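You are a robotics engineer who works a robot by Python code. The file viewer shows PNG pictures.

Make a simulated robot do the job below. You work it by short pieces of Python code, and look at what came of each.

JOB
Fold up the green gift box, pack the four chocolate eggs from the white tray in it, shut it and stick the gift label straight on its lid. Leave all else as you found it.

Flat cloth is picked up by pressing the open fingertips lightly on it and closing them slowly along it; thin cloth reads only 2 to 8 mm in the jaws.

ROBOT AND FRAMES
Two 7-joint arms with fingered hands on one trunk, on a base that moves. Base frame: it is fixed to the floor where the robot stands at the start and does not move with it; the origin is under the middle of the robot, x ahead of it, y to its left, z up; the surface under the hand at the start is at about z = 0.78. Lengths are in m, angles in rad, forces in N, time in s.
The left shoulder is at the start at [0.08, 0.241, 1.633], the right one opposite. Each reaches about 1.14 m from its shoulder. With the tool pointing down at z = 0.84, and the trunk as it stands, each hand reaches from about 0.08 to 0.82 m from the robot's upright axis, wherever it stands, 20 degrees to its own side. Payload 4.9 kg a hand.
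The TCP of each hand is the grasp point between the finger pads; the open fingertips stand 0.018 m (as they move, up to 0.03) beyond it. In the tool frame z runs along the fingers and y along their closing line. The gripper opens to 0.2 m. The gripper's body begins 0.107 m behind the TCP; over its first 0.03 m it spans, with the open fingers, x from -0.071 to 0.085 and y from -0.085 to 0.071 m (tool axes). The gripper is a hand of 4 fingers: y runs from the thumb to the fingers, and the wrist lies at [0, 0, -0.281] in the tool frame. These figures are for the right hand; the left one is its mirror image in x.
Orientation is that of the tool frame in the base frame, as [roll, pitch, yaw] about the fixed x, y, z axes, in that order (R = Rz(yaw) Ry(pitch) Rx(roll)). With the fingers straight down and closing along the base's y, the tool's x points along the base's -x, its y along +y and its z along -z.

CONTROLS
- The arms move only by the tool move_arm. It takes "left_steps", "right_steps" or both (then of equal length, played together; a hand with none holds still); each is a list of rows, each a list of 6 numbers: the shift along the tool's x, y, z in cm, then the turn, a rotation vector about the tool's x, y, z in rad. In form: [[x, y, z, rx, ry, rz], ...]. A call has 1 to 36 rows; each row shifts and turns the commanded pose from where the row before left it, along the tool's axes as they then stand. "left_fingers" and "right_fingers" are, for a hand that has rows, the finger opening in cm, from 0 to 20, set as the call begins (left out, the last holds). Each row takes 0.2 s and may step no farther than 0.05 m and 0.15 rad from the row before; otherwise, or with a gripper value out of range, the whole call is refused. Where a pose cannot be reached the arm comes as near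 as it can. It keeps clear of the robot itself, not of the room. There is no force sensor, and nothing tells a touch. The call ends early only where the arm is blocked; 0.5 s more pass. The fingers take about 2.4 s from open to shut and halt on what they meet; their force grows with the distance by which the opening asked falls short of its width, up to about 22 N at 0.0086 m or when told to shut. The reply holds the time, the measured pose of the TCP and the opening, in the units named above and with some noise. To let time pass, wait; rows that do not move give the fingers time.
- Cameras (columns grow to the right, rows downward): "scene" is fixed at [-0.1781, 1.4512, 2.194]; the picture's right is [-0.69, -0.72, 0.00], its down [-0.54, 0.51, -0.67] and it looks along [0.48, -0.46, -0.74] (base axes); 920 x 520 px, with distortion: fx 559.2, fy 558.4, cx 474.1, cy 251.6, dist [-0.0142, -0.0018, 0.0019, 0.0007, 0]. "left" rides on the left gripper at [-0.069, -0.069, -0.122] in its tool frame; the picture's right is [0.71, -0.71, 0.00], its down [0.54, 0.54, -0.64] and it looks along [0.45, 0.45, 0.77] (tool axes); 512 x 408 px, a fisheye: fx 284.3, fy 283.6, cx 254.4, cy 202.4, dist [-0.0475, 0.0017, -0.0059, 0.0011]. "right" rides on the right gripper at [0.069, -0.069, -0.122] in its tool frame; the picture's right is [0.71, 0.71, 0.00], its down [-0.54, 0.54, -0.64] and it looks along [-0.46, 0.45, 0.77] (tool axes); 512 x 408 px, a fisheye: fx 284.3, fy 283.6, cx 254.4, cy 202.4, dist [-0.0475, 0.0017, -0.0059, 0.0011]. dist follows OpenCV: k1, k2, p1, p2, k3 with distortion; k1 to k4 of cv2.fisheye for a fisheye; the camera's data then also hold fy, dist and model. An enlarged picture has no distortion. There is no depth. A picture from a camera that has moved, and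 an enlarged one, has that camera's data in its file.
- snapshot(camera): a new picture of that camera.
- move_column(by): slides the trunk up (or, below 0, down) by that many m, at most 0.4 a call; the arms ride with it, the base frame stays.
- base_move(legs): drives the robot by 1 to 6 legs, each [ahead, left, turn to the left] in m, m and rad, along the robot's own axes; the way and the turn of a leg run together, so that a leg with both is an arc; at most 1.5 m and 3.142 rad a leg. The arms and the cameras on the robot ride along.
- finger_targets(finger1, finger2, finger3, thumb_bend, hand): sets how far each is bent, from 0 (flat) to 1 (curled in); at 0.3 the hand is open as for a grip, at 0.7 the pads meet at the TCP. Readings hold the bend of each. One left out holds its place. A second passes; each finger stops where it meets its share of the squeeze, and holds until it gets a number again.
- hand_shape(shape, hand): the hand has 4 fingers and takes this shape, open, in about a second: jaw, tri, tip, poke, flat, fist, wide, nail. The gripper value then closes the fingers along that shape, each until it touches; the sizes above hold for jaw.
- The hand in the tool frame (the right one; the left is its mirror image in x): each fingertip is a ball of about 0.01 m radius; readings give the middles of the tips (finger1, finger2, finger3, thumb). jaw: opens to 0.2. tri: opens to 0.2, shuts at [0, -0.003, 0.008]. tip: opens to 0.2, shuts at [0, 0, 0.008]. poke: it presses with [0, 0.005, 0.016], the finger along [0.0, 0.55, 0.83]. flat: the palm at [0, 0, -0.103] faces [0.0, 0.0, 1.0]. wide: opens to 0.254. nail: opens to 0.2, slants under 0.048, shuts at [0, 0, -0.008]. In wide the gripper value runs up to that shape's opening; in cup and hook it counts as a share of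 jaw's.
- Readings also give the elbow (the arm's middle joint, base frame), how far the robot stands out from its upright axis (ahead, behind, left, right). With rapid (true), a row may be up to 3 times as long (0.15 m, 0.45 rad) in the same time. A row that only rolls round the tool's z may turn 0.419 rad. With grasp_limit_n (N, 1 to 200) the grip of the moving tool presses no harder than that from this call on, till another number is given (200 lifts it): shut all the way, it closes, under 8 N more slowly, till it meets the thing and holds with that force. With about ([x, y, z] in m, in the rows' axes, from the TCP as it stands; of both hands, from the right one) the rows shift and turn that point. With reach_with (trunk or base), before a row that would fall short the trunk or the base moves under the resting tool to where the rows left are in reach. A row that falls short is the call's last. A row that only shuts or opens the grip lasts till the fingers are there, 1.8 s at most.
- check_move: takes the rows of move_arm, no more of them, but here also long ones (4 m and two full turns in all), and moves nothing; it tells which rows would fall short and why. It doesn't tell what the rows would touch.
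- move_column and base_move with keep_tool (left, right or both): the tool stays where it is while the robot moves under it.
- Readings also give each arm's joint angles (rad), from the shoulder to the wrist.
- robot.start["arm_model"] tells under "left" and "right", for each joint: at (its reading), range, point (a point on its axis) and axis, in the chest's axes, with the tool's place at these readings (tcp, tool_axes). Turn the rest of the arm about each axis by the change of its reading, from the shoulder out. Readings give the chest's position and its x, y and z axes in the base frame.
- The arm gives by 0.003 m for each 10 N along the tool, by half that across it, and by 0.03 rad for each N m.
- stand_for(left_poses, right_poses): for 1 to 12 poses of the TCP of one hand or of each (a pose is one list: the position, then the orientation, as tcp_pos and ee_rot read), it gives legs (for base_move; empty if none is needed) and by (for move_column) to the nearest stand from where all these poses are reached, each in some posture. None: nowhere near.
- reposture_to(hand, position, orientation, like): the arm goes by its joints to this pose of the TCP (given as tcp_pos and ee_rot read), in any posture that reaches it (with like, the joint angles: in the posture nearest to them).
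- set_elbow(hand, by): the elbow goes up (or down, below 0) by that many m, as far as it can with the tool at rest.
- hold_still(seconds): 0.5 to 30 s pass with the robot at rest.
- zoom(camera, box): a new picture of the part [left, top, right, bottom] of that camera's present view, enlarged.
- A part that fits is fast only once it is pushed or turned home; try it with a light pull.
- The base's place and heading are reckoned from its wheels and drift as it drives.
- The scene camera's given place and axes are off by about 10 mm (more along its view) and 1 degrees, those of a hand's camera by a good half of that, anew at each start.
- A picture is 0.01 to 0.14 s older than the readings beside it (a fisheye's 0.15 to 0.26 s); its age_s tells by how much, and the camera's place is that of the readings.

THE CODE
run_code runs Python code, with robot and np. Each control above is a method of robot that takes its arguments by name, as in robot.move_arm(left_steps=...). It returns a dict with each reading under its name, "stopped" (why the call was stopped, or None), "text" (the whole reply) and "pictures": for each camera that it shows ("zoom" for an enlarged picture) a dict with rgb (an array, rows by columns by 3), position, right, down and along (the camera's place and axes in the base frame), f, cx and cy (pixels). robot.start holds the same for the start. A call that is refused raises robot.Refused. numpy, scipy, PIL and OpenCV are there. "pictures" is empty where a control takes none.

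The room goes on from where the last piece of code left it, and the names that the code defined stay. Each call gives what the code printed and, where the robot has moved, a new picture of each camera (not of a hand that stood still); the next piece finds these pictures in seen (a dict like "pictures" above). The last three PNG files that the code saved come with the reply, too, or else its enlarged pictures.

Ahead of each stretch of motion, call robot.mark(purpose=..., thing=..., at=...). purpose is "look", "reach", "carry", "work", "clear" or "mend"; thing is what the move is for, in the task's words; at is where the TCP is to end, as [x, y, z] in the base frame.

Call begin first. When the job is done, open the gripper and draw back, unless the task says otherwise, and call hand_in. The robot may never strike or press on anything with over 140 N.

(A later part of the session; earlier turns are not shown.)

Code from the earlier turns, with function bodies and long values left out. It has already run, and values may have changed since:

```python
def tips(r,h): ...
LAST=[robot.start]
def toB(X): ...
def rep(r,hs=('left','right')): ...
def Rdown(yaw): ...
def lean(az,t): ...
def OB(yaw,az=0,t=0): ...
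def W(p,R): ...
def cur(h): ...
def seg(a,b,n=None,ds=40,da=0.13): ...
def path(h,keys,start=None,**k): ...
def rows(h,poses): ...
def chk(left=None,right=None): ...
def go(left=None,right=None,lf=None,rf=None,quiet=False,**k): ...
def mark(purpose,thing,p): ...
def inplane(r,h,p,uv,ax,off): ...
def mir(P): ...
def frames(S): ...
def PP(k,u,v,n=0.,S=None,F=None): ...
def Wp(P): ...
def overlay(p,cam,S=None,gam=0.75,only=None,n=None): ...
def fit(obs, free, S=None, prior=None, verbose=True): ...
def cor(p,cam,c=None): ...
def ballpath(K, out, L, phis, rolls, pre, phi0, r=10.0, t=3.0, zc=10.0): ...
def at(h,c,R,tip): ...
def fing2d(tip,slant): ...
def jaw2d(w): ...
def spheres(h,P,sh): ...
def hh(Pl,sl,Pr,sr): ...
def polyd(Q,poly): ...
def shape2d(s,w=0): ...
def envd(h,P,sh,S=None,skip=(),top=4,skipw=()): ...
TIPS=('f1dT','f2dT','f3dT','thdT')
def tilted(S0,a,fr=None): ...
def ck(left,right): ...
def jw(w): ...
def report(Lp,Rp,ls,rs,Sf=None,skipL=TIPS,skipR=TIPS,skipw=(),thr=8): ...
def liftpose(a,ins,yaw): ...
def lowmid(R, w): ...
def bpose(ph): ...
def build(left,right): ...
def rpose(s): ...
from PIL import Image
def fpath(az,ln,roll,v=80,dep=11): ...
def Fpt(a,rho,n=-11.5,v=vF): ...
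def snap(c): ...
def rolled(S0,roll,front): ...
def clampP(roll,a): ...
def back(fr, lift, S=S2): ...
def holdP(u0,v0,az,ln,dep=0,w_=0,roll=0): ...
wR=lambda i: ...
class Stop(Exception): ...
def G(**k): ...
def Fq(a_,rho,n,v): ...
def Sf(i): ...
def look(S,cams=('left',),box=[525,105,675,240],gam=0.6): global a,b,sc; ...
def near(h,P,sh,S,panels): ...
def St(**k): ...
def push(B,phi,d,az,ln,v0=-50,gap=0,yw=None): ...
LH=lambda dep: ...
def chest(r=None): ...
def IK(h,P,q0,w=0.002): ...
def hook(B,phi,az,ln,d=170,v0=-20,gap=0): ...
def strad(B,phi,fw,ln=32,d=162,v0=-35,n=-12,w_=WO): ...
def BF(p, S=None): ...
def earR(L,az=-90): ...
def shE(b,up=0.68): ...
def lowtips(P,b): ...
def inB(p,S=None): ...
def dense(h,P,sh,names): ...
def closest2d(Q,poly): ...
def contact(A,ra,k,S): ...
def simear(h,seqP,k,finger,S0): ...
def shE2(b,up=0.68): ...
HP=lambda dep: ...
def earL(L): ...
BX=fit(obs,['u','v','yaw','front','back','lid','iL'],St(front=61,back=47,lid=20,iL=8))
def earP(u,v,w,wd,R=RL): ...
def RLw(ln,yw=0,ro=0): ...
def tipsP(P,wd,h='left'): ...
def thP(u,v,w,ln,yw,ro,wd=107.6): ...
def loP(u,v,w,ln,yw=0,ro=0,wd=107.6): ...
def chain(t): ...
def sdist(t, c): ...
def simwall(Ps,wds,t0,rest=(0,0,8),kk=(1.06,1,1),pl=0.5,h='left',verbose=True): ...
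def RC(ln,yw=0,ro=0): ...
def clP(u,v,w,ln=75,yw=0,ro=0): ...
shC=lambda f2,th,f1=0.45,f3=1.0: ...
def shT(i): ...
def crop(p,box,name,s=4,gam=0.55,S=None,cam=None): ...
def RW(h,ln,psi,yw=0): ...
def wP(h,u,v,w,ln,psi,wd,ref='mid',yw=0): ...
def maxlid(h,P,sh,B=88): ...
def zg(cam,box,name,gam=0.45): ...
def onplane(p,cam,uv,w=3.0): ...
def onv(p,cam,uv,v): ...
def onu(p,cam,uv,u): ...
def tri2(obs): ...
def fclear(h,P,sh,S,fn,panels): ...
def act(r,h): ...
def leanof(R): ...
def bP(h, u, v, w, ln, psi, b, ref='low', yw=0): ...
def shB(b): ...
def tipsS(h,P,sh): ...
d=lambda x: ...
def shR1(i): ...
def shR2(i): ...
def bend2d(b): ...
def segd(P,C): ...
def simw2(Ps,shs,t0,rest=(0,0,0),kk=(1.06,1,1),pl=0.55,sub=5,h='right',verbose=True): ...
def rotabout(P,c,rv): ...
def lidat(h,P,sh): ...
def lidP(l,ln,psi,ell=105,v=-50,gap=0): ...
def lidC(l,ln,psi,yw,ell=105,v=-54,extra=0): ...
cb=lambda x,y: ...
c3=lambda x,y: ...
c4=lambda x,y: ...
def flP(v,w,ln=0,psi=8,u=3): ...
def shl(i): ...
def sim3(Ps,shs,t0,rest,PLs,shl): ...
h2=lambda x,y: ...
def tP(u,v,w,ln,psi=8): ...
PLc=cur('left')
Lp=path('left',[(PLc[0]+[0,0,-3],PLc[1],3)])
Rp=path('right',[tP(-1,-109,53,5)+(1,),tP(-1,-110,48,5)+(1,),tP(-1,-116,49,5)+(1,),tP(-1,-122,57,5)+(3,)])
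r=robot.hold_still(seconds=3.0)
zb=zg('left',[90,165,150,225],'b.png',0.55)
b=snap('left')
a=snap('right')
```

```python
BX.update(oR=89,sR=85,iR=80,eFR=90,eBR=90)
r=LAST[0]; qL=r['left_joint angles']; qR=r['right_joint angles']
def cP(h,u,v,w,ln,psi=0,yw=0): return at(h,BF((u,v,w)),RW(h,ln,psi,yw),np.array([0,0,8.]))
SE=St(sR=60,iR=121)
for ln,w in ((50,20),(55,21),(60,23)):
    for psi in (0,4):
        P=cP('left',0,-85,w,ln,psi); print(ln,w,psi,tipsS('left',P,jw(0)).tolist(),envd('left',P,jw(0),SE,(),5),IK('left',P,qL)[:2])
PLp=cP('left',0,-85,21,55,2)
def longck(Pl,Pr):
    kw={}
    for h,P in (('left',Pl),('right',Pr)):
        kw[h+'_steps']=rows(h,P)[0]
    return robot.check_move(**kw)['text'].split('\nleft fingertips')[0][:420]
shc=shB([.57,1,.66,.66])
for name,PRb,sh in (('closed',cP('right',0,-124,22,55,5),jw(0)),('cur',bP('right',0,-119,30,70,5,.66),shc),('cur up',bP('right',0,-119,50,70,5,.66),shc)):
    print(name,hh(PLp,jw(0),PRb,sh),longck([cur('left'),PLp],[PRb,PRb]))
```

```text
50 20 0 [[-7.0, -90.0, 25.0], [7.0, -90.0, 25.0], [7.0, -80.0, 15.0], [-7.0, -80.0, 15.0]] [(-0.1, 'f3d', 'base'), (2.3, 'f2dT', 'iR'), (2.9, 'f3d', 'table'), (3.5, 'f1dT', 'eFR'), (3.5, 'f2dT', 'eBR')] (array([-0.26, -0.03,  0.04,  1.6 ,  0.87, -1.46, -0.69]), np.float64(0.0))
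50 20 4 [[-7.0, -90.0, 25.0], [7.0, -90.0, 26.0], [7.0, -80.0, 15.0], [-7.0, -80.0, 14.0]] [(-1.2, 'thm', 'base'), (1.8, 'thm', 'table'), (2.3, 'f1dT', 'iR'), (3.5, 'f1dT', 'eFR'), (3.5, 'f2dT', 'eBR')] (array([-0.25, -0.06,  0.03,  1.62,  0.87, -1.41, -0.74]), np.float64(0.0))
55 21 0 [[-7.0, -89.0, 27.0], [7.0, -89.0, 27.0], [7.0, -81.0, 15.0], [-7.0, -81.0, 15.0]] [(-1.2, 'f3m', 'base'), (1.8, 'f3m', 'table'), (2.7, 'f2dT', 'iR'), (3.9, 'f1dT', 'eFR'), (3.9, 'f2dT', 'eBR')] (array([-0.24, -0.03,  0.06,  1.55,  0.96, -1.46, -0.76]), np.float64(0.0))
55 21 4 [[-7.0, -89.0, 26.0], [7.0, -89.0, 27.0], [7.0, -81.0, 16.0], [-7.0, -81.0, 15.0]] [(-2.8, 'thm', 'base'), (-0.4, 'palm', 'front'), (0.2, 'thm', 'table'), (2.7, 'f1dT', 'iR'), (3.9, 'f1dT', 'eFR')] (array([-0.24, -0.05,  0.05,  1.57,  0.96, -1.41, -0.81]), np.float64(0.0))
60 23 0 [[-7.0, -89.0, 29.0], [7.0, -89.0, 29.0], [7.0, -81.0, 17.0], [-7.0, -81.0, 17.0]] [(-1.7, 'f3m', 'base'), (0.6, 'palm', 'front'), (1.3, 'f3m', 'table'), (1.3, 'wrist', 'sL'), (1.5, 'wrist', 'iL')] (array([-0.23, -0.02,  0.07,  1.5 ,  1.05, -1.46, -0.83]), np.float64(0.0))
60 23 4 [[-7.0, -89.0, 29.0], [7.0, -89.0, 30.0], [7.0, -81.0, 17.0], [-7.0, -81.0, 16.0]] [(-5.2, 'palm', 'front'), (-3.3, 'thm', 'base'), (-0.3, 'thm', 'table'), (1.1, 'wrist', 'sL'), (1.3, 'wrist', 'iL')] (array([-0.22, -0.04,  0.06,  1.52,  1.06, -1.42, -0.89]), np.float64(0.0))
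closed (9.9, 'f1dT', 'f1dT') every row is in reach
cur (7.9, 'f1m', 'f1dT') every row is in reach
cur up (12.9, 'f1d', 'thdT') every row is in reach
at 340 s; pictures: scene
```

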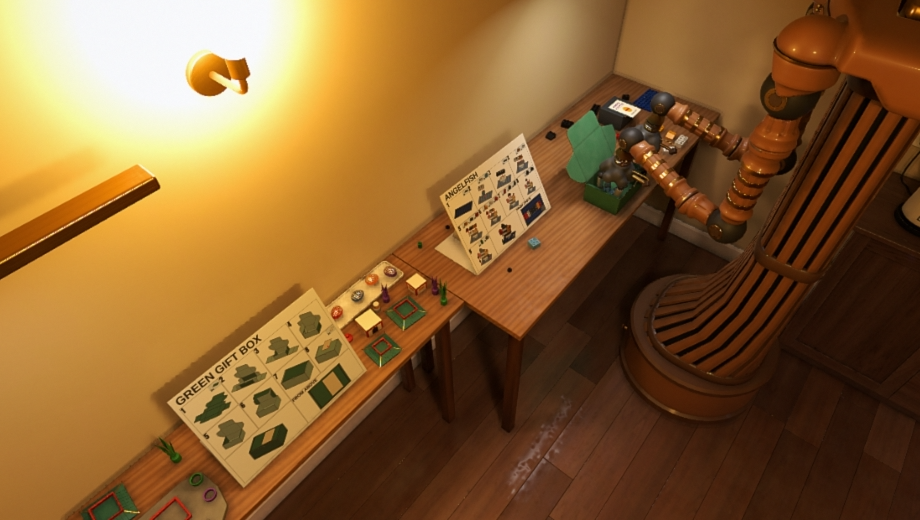

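```python
for vl,vr in ((-98,-112),(-105,-105),(-110,-90),(-110,-60)):
    Pl=cP('left',0,vl,20,48,0); Pr=cP('right',0,vr,22,50,5)
    print(vl,vr,hh(Pl,jw(0),Pr,jw(0)),hh(Pl,jw(0),Pr,shc),longck([cur('left'),Pl],[cP('right',0,-140,22,50,5),Pr]))
```

```text
-98 -112 (-16.0, 'f1dT', 'f1dT') (-9.7, 'f1m', 'f1d') every row is in reach
-105 -105 (-21.4, 'f1m', 'f1m') (-7.1, 'f1m', 'f1d') every row is in reach
-110 -90 (-20.0, 'f1m', 'f1m') (-17.9, 'f3d', 'f3dT') every row is in reach
-110 -60 (-18.9, 'thd', 'thm') (-19.3, 'f3m', 'f3d') every row is in reach
at 340 s; pictures: scene
```

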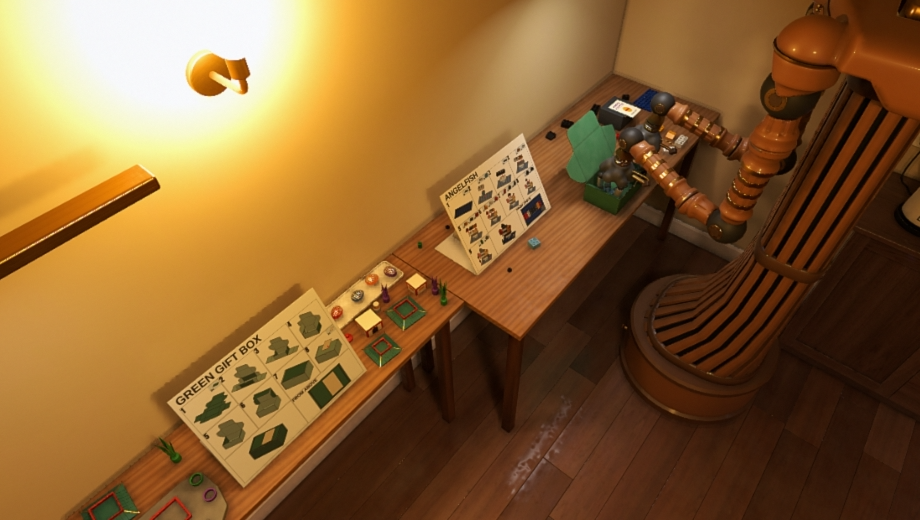

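```python
shc=shB([.575,1,.66,.66])
def wallang(h,P,sh):
    # most open inner wall angle (deg from vertical) that this hand allows
    for al in np.arange(0,95,1.):
        S_=St(oR=89,sR=85,iR=96-al)
        c=near(h,P,sh,S_,['iR'])[0]
        if c<-1: return al
    return 99
KR=[bP('right',0,-119,46,6,8,.66)+(2,),bP('right',0,-119,49,22,7,.66)+(2,),bP('right',0,-119,53,45,6,.66)+(3,),bP('right',0,-119,58,70,5,.66)+(4,)]
KL=[cP('left',4,18,24,14,5)+(2,),cP('left',6,-32,25,32,2)+(3,),cP('left',6,-48,24,40,1)+(3,),cP('left',4,-60,23,46,1)+(3,)]
Rp=path('right',KR); Lp=path('left',KL)
for i,(Pl,Pr) in enumerate(zip(Lp,Rp)):
    print(i,hh(Pl,jw(0),Pr,shc),'wall L',wallang('left',Pl,jw(0)),'R',wallang('right',Pr,shc),[e for e in envd('left',Pl,jw(0),BX,(),4,('iR','table')) if e[0]<7],tipsS('right',Pr,shc)[0],[e for e in envd('right',Pr,shc,BX,TIPS,3,('iR',)) if e[0]<5])
for v in (-72,-85):
    Pl=cP('left',4,v,22.5,50,1); print(v,hh(Pl,jw(0),Rp[-1],shc),envd('left',Pl,jw(0),BX,(),3,('iR','table')))
print(ck(Lp,Rp))
```

```text
0 (44.1, 'palm', 'palm') wall L 99 R 13.0 [(-1.0, 'thdT', 'base')] [-29. -84.  47.] [(2.5, 'f1m', 'front'), (3.6, 'f2m', 'sR'), (4.2, 'f2m', 'oR')]
1 (34.6, 'palm', 'palm') wall L 99 R 24.0 [] [-30. -76.  46.] [(-0.1, 'f2m', 'sR'), (1.3, 'f2m', 'oR'), (2.1, 'f1m', 'front')]
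2 (34.1, 'f1p', 'f1m') wall L 99 R 27.0 [] [-30. -77.  54.] [(3.3, 'f3d', 'oR'), (4.2, 'f2m', 'sR')]
3 (30.0, 'f1p', 'f1m') wall L 59.0 R 31.0 [] [-31. -79.  62.] [(3.9, 'f3d', 'oR')]
4 (22.3, 'f1m', 'f1dT') wall L 46.0 R 34.0 [] [-31. -81.  68.] [(4.6, 'f3d', 'oR')]
5 (23.3, 'f1m', 'f1dT') wall L 42.0 R 37.0 [(6.9, 'thdT', 'base')] [-32. -85.  74.] [(4.9, 'f3d', 'oR')]
6 (25.4, 'f1m', 'f1dT') wall L 38.0 R 41.0 [(6.4, 'thdT', 'base')] [-32. -88.  80.] [(2.1, 'f1d', 'sR')]
7 (26.9, 'f1m', 'f1dT') wall L 35.0 R 41.0 [(5.8, 'thdT', 'base'), (6.6, 'palm', 'iL'), (6.6, 'palm', 'sL')] [-32. -92.  85.] [(1.1, 'f1d', 'sR')]
8 (29.6, 'f1m', 'f1dT') wall L 32.0 R 22.0 [(4.3, 'palm', 'iL'), (4.6, 'palm', 'sL'), (5.2, 'thd', 'base')] [-32. -96.  89.] [(2.4, 'f1d', 'sR')]
9 (32.7, 'f1m', 'f1dT') wall L 30.0 R 99 [(2.7, 'palm', 'iL'), (3.2, 'palm', 'sL'), (4.4, 'thd', 'base')] [ -33. -100.   92.] []
10 (35.2, 'f1d', 'thdT') wall L 27.0 R 99 [(1.9, 'palm', 'iL'), (2.8, 'palm', 'sL'), (3.6, 'thd', 'base')] [ -33. -104.   96.] [(4.7, 'f3d', 'oR')]
-72 (25.1, 'f1d', 'thdT') [(2.1, 'thd', 'base'), (7.3, 'palm', 'iL'), (8.7, 'palm', 'sL')]
-85 (12.7, 'f1d', 'thdT') [(2.1, 'thd', 'base'), (3.5, 'f2dT', 'eBR'), (3.6, 'f1dT', 'eFR')]
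every row is in reach
at 340 s; pictures: scene
```

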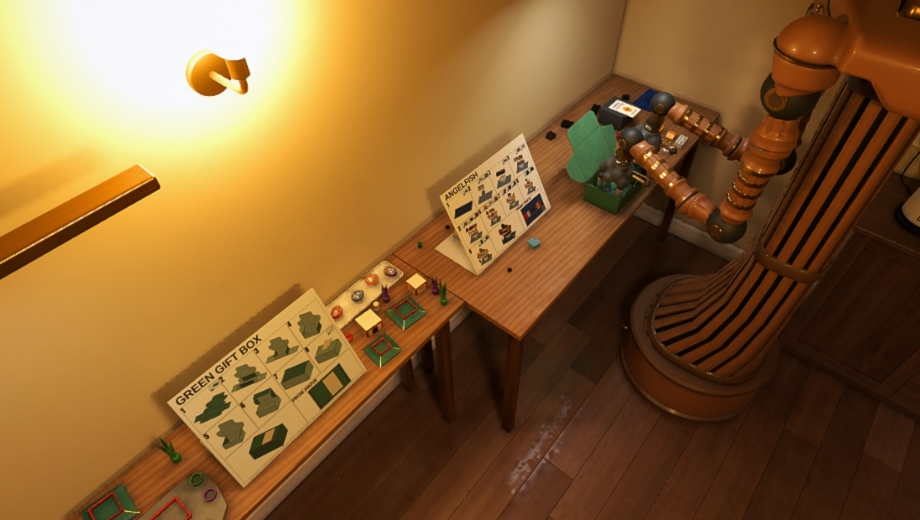

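```python
mark('work','right side wall: push the inner wall out against the ears',cP('left',4,-85,22.5,50,1)[0])
Rp0=path('right',[bP('right',0,-119,47,7,8,.66)+(2,)]); PLc=cur('left')
Lp0=[PLc,(PLc[0]+[0,0,6],PLc[1])]+path('left',[cP('left',4,24,26,12,6)+(1,)],start=(PLc[0]+[0,0,6],PLc[1]))
r=G(left=Lp0,right=Rp0,quiet=True)
r=robot.finger_targets(finger1=0.575,hand='right'); print(r['right_bend'])
KR=[bP('right',0,-119,49,20,7,.66)+(3,),bP('right',0,-119,53,43,6,.66)+(3,),bP('right',0,-119,58,70,5,.66)+(4,)]
KL=[cP('left',6,-32,31,31,2)+(3,),cP('left',6,-49,28,39,1)+(3,),cP('left',4,-63,24,45,1)+(3,)]
Rp=path('right',KR); Lp=path('left',KL); Lp.append(Lp[-1])
for i,(Pl,Pr) in enumerate(zip(Lp,Rp)):
    print(i,hh(Pl,jw(0),Pr,shc),'wall L',wallang('left',Pl,jw(0)),'R',wallang('right',Pr,shc),[e for e in envd('left',Pl,jw(0),BX,(),4,('iR','table')) if e[0]<5])
print(ck(Lp,Rp))
look(St(sR=80,iR=72),('left','right'),box=[530,95,680,230])
```

```text
[0.58, 1.0, 0.66, 0.66]
0 (34.0, 'f1p', 'f1m') wall L 99 R 27.0 []
1 (27.0, 'f1p', 'f1m') wall L 62.0 R 29.0 []
2 (16.6, 'f1m', 'f1d') wall L 47.0 R 31.0 []
3 (16.1, 'f1m', 'f1dT') wall L 44.0 R 33.0 []
4 (16.6, 'f1m', 'f1dT') wall L 40.0 R 37.0 []
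5 (18.2, 'f1m', 'f1dT') wall L 36.0 R 41.0 []
6 (20.5, 'f1m', 'f1dT') wall L 33.0 R 43.0 []
7 (23.1, 'f1m', 'f1dT') wall L 29.0 R 26.0 []
8 (26.5, 'f1m', 'f1dT') wall L 24.0 R 99 [(4.8, 'thd', 'base')]
9 (31.7, 'f1d', 'thdT') wall L 24.0 R 99 [(4.8, 'thd', 'base')]
every row is in reach
at 344 s; pictures: scene, right, left, o1.png, o3.png, o2.png
```

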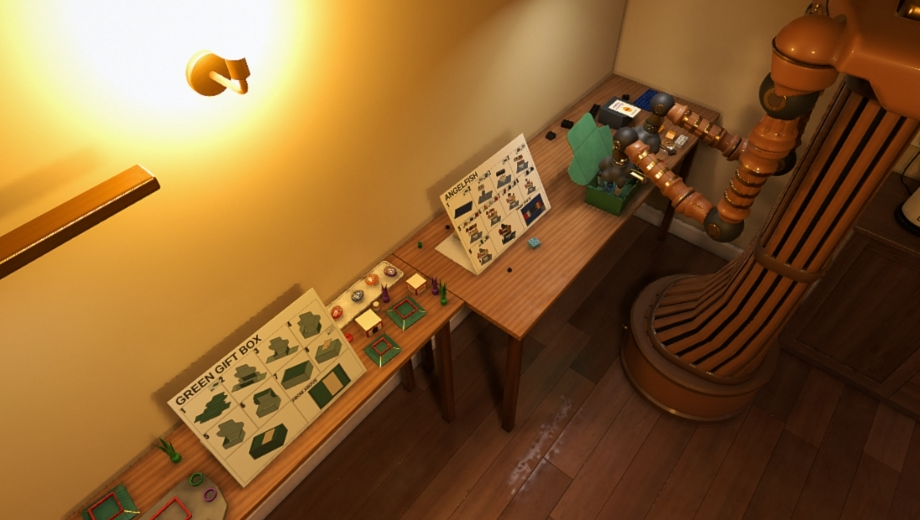

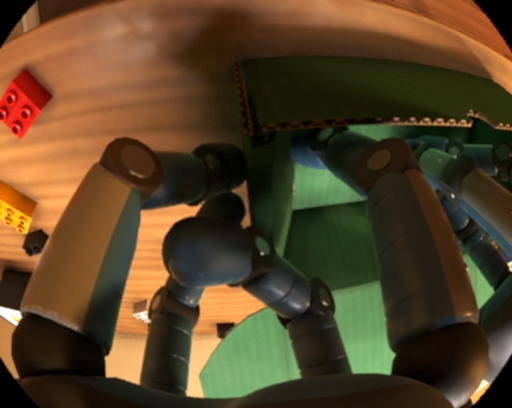

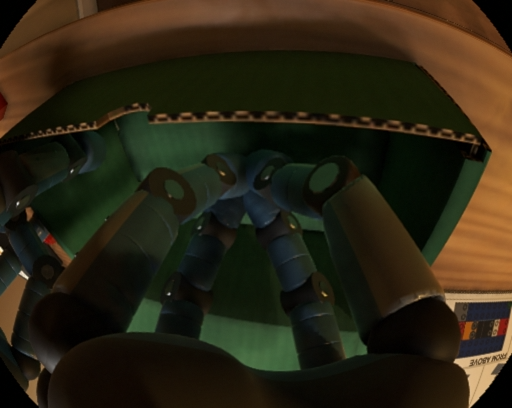

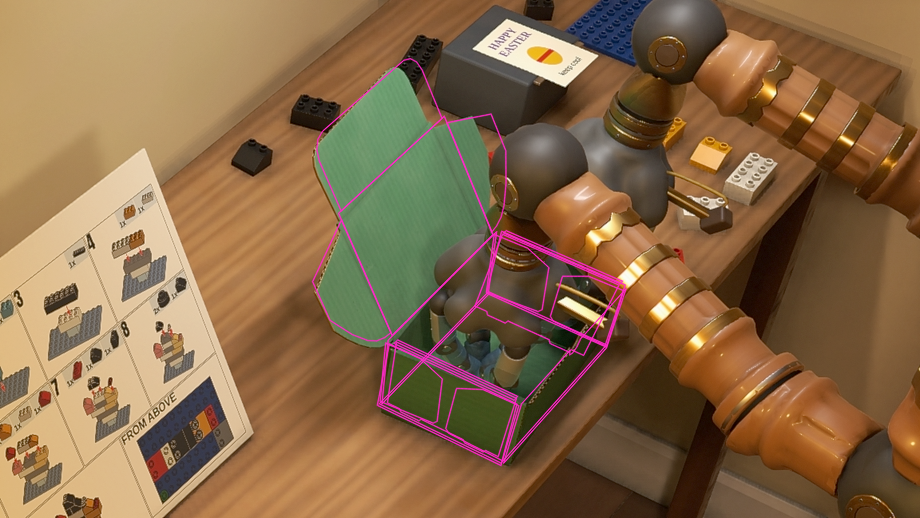

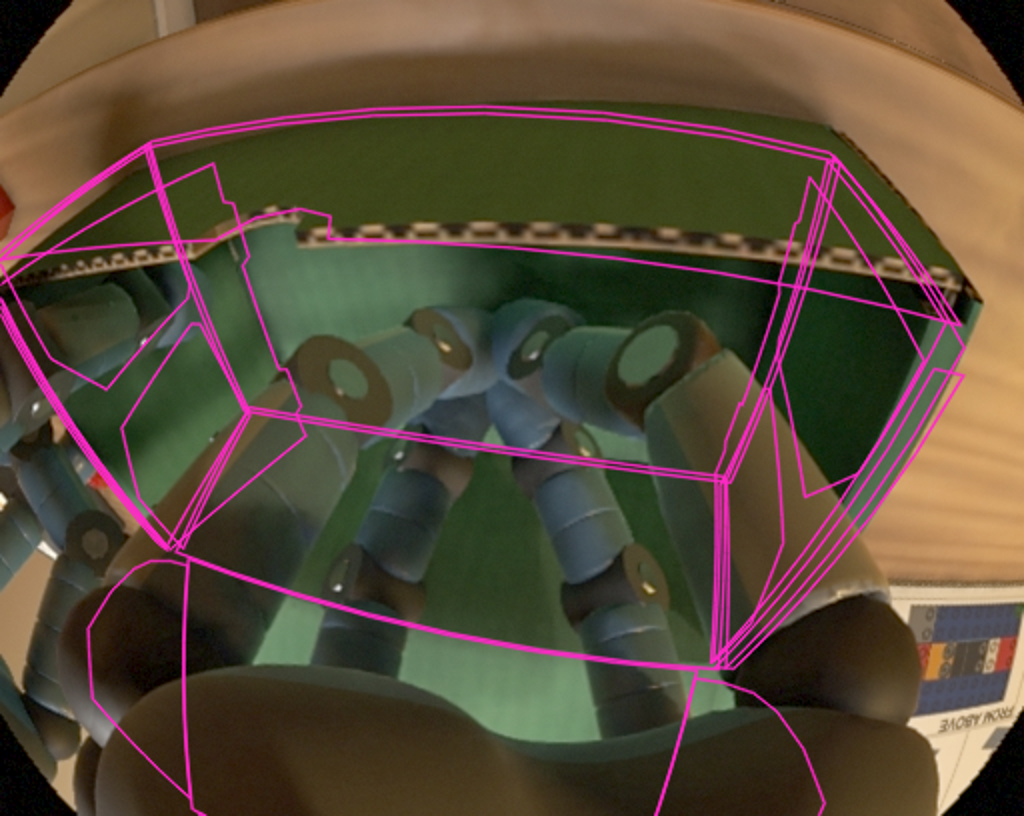

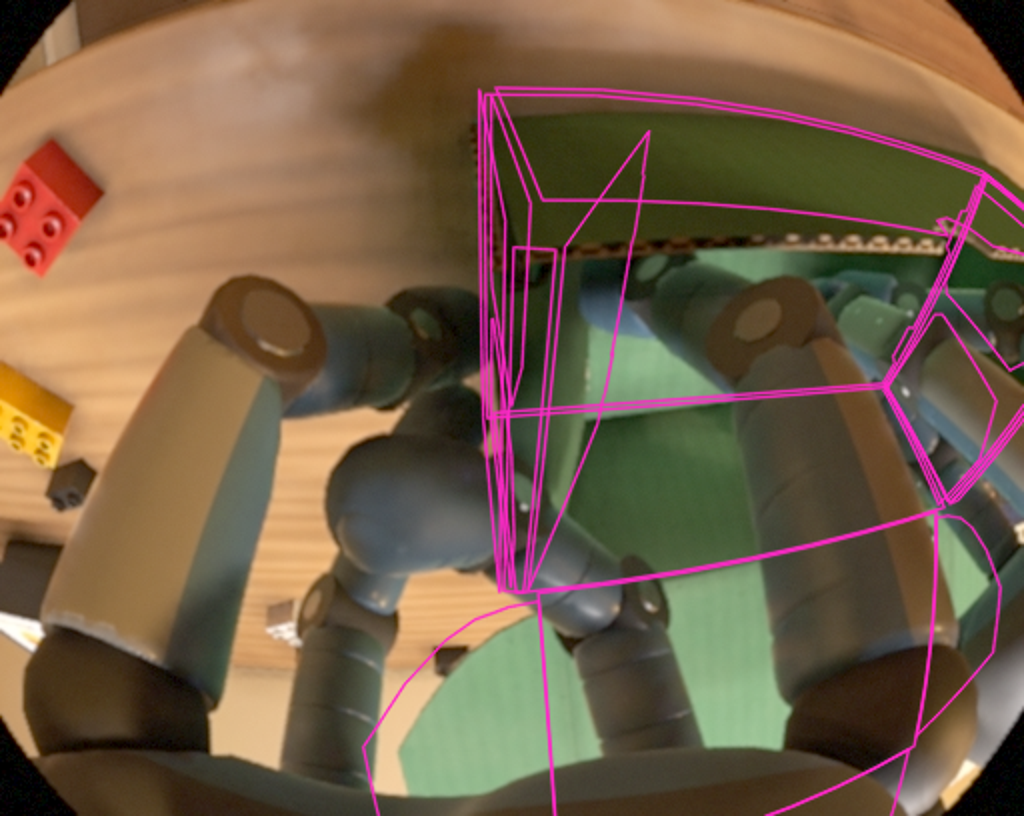

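```python
sc=zg('scene',[560,100,660,220],'c.png',0.6)
Image.fromarray((255*(b['rgb']/255.)**0.5).astype(np.uint8)).resize((1280,1020),Image.LANCZOS).save('b.png')
Image.fromarray((255*(a['rgb']/255.)**0.5).astype(np.uint8)).resize((1280,1020),Image.LANCZOS).save('a.png')
```

```text
at 344 s; pictures: c.png, b.png, a.png
```

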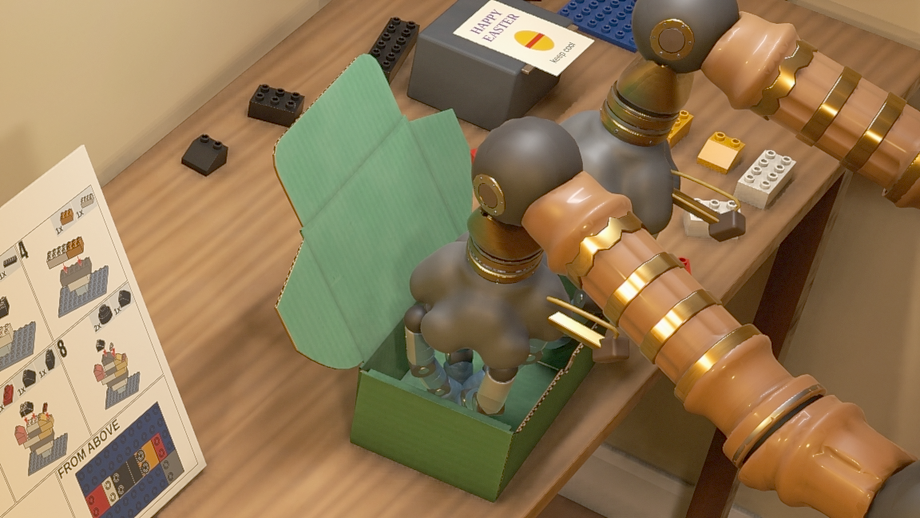

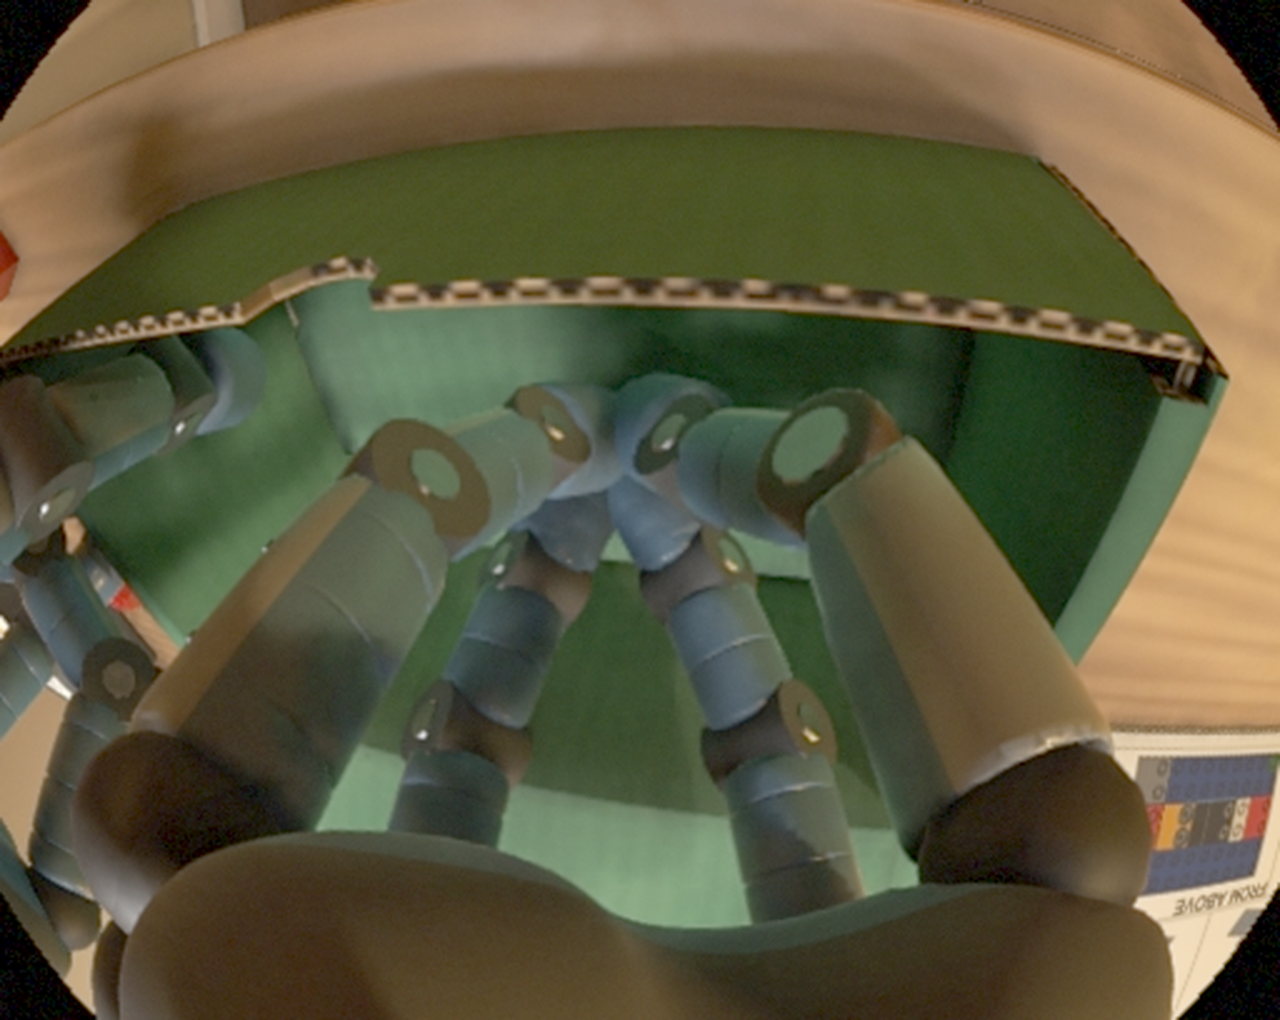

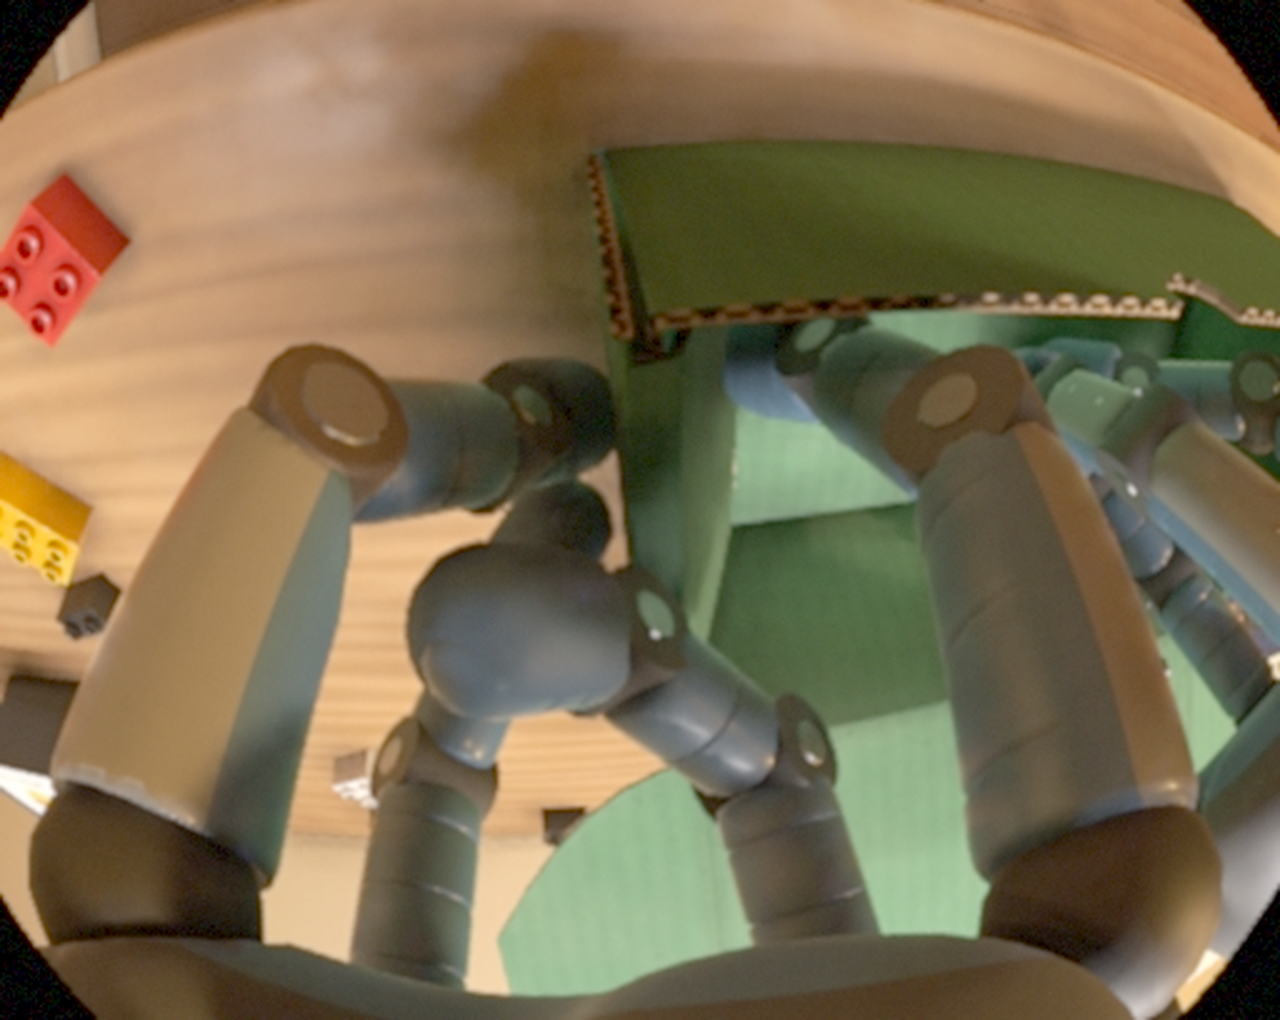

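```python
h25=lambda x,y:(x/2.5-.3,y/2.5-.3)
obs=[('scene',sc,(350,441),'oL',(67.5,108,-1.5)),('scene',sc,(495,502),'oL',(-67.5,108,-1.5)),('scene',sc,(359,369),'oL',(67.5,186.5,-1.5)),('scene',sc,(512,433),'oL',(-67.5,186.5,-1.5)),('scene',sc,(277,306),'dL',(243,166.5,0)),('scene',sc,(451,109),'dR',(243,-166.5,0)),
('left',b,h25(1045,162),'oL',(-67.5,108,-1.5)),('left',b,h25(1226,375),'oL',(-67.5,186.5,-1.5)),('left',b,h25(374,297),'front',(-143.5,11,0)),('left',b,h25(243,311),'front',(-143.5,-11,0)),
('right',a,h25(592,156),'oR',(-67.5,-108,0)),('right',a,h25(622,338),'oR',(-67.5,-186.5,0)),('right',a,h25(655,322),'front',(-143.5,-105,0)),('right',a,h25(1180,310),'front',(-143.5,-11,0)),('right',a,h25(499,942),'dR',(202,-166.5,0))]
S=fit(obs,['u','v','yaw','front','lid','oR','roll','w'])
S=fit(obs,['u','v','yaw','front','lid','oR'])
BX.update({k:float(v) for k,v in S.items()}); 
r=robot.hold_still(seconds=0.5) if False else r
print([inB(x).round(1) for x in toB(tips(r,'right'))*1000],[inB(x).round(1) for x in toB(tips(r,'left'))*1000])
KR=[bP('right',-3,-119,49,20,7,.66)+(3,),bP('right',-2,-119,53,43,6,.66)+(3,),bP('right',0,-119,58,70,5,.66)+(4,)]
KL=[cP('left',5,-31,31,31,2)+(3,),cP('left',5,-48,28,39,1)+(3,),cP('left',3,-63,24,45,1)+(3,)]
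Rp=path('right',KR); Lp=path('left',KL); Lp.append(Lp[-1])
for i,(Pl,Pr) in enumerate(zip(Lp,Rp)):
    print(i,hh(Pl,jw(0),Pr,shc),'wall L',wallang('left',Pl,jw(0)),'R',wallang('right',Pr,shc),[e for e in envd('left',Pl,jw(0),BX,(),4,('iR','table')) if e[0]<5])
print(ck(Lp,Rp))
```

```text
{'u': -58.0, 'v': -4.8, 'yaw': 0.6, 'front': 86.8, 'lid': -30.4, 'oR': 89.3, 'roll': 0.0, 'w': 1.2} res [0.8 0.5 3.7 0.8 0.7 2.5 0.9 1.8 0.8 1.  0.7 1.1 1.  1.6 0.8]
{'u': -57.6, 'v': -5.2, 'yaw': 0.6, 'front': 86.8, 'lid': -30.0, 'oR': 89.5} res [1.3 0.9 3.7 0.2 1.3 2.  0.5 1.6 1.1 1.5 0.6 0.8 1.4 2.6 1.7]
[array([-29.2, -75.6,  40.6]), array([ -39.7, -130.3,  105.9]), array([   3.3, -121.1,   46.7]), array([ -23.5, -117.5,   45.8])] [array([-0.3, 15.3, 22.5]), array([13.4, 12.2, 22.3]), array([11.5, 25.6, 21.3]), array([-1.9, 29.2, 20.4])]
0 (34.7, 'f1p', 'f1m') wall L 99 R 28.0 []
1 (28.4, 'f1p', 'f1m') wall L 62.0 R 29.0 []
2 (18.3, 'f1m', 'f1d') wall L 48.0 R 31.0 []
3 (17.6, 'f1m', 'f1dT') wall L 44.0 R 33.0 []
4 (18.0, 'f1m', 'f1dT') wall L 41.0 R 37.0 []
5 (19.4, 'f1m', 'f1dT') wall L 37.0 R 41.0 []
6 (21.2, 'f1m', 'f1dT') wall L 33.0 R 43.0 []
7 (23.4, 'f1m', 'f1dT') wall L 29.0 R 26.0 []
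8 (26.4, 'f1m', 'f1dT') wall L 24.0 R 99 [(4.8, 'thd', 'base')]
9 (31.7, 'f1d', 'thdT') wall L 24.0 R 99 [(4.8, 'thd', 'base')]
every row is in reach
at 344 s; pictures: scene
```

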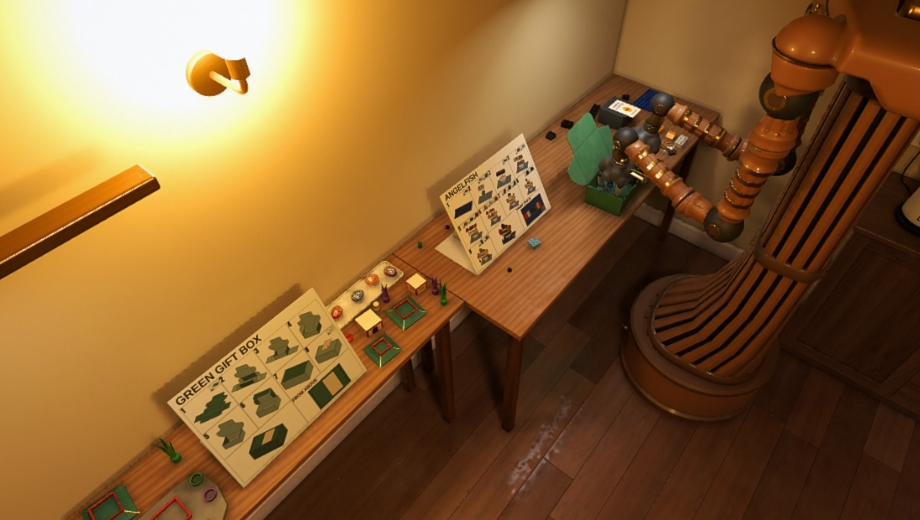

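```python
KL=[cP('left',5,-31,34,31,2)+(3,),cP('left',5,-48,31,39,1)+(3,),cP('left',3,-63,27,45,1)+(3,)]
Lp=path('left',KL); Lp.append(Lp[-1])
r=G(left=Lp,right=Rp)
look(St(sR=80,iR=76),('left','right'),box=[530,95,680,230])
```

```text
t 346.4 stopped None base [0.1674, -0.1553, 0.238] chest z 1.4721
  left tcpB [-53.3 -62.6  29.4] err [ 0.8 -0.2 -3.3] [-1. -2.  7.] w 0.0002 wide [0.7, 0.68, 0.7, 0.7]
    tipsB [[-57.5, -72.6, 27.2], [-43.1, -76.2, 27.5], [-47.1, -64.3, 18.8], [-60.0, -63.5, 18.5]] q [-0.241, -0.075, 0.038, 1.705, 0.77, -1.449, -0.607]
  right tcpB [ -57.5 -129.7   73.8] err [ 0.2 -2.9 -0.2] [ 5. -4.  1.] w 0.0276 fingers [0.58, 1.0, 0.66, 0.66]
    tipsB [[-83.8, -108.3, 93.9], [-75.3, -190.5, 74.7], [-42.4, -127.6, 58.5], [-68.2, -127.9, 60.3]] q [1.019, -0.058, -0.665, 1.527, 1.152, -1.843, -1.082]
at 346 s; pictures: scene, right, left, o1.png, o3.png, o2.png
```

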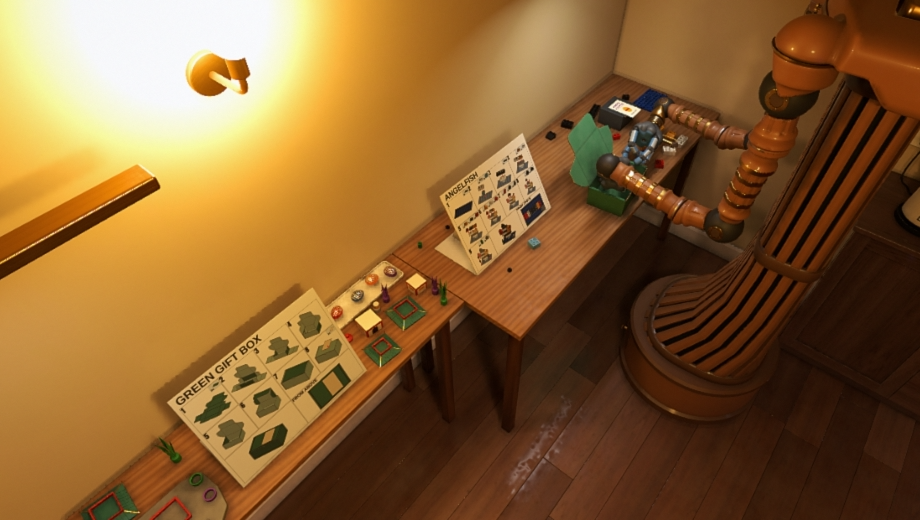

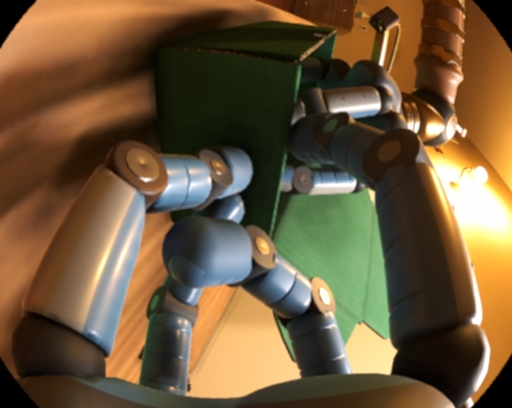

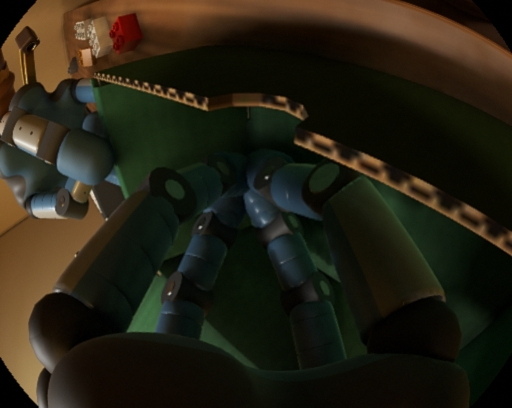

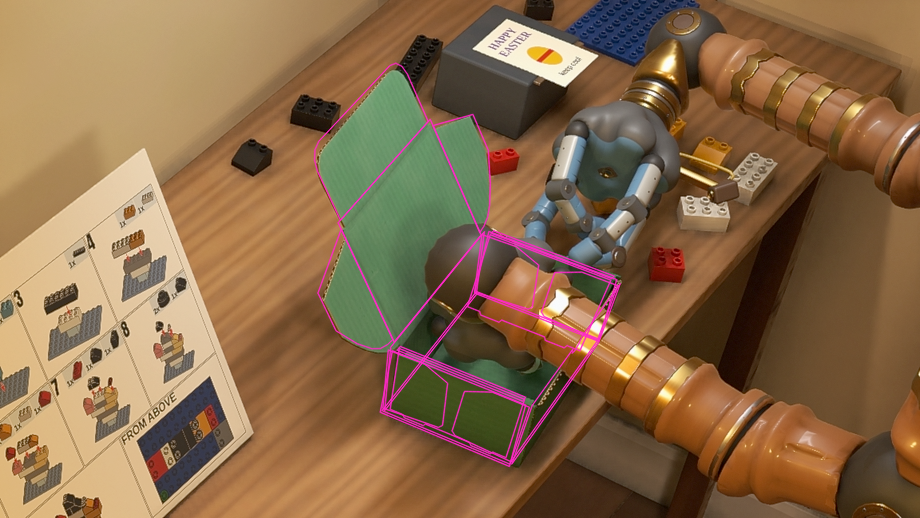

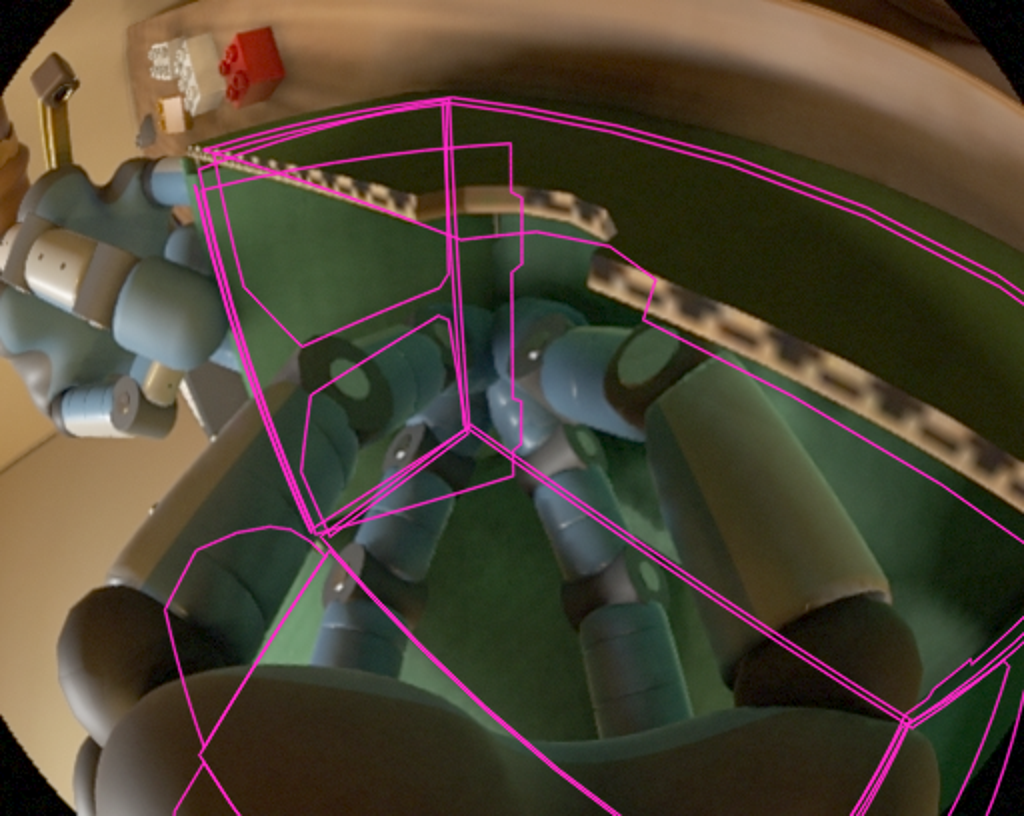

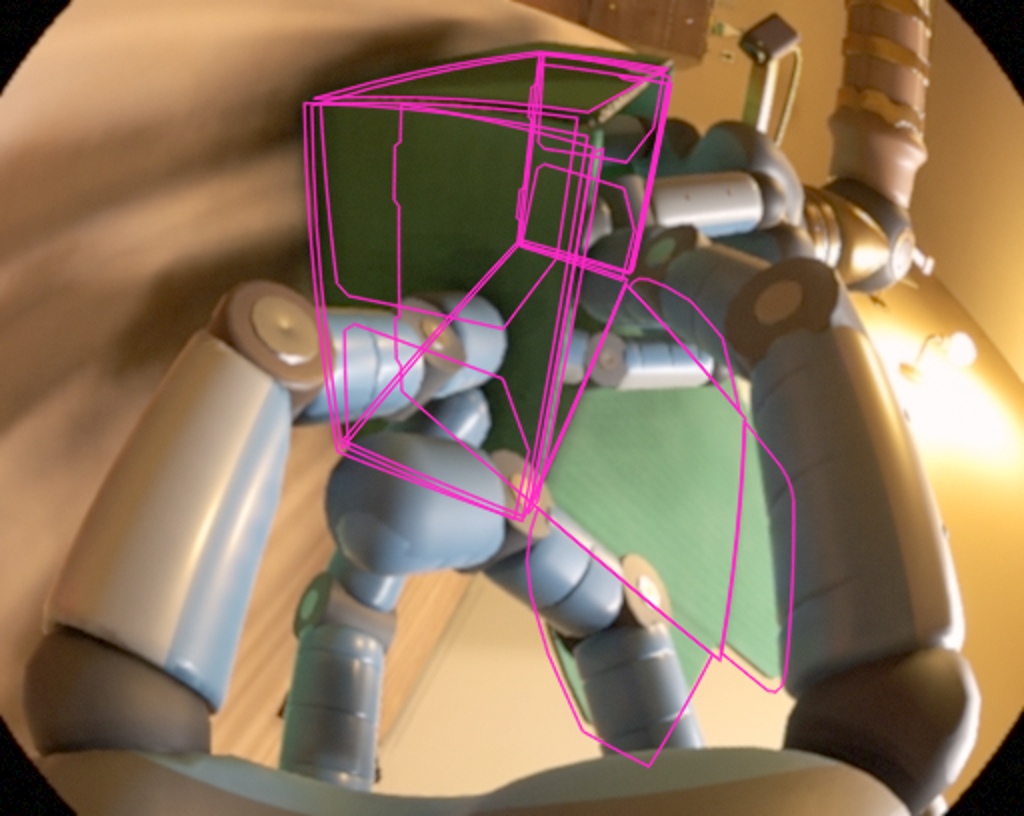

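```python
za=zg('left',[215,90,285,160],'a.png',0.45)
Lp=path('left',[cP('left',3,-72,24.5,47,1)+(2,),cP('left',3,-89,23.5,49,1)+(4,)])
Rp=path('right',[bP('right',0,-117,62,71,5,.66)+(2,),bP('right',0,-109,62,72,5,.66)+(4,)]); print(ck(Lp,Rp))
r=G(left=Lp,right=Rp)
print([inB(x).round(1) for x in toB(tips(r,'right'))*1000],[inB(x).round(1) for x in toB(tips(r,'left'))*1000])
zb=zg('left',[215,70,315,170],'b.png',0.45)
z1=zg('right',[260,30,340,110],'c.png',0.5)
```

```text
every row is in reach
t 348.1 stopped None base [0.1674, -0.1552, 0.238] chest z 1.4731
  left tcpB [-52.1 -81.6  27.6] err [ 1.7  6.5 -1.1] [ 4. -7.  2.] w 0.0002 wide [0.7, 0.69, 0.7, 0.7]
    tipsB [[-57.0, -91.7, 24.5], [-43.4, -92.9, 25.5], [-46.3, -83.9, 16.8], [-59.4, -83.4, 15.6]] q [-0.246, -0.066, 0.03, 1.66, 0.836, -1.403, -0.639]
  right tcpB [ -56.9 -127.3   76.7] err [ 0.9 -9.9 -1.2] [-12.  -1. -10.] w 0.0301 fingers [0.57, 1.0, 0.67, 0.66]
    tipsB [[-82.8, -104.7, 97.6], [-75.2, -188.0, 76.5], [-43.4, -124.2, 61.7], [-70.0, -123.9, 59.2]] q [1.018, -0.058, -0.661, 1.524, 1.169, -1.84, -1.075]
[array([-26.2, -99.3,  97.6]), array([ -19.5, -182.6,   76.5]), array([  13. , -119.2,   61.7]), array([ -13.7, -118.6,   59.2])] [array([ -0.3, -86.6,  24.5]), array([ 13.3, -87.9,  25.5]), array([ 10.5, -78.9,  16.8]), array([ -2.6, -78.2,  15.6])]
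at 348 s; pictures: scene, right, left, a.png, b.png, c.png
```

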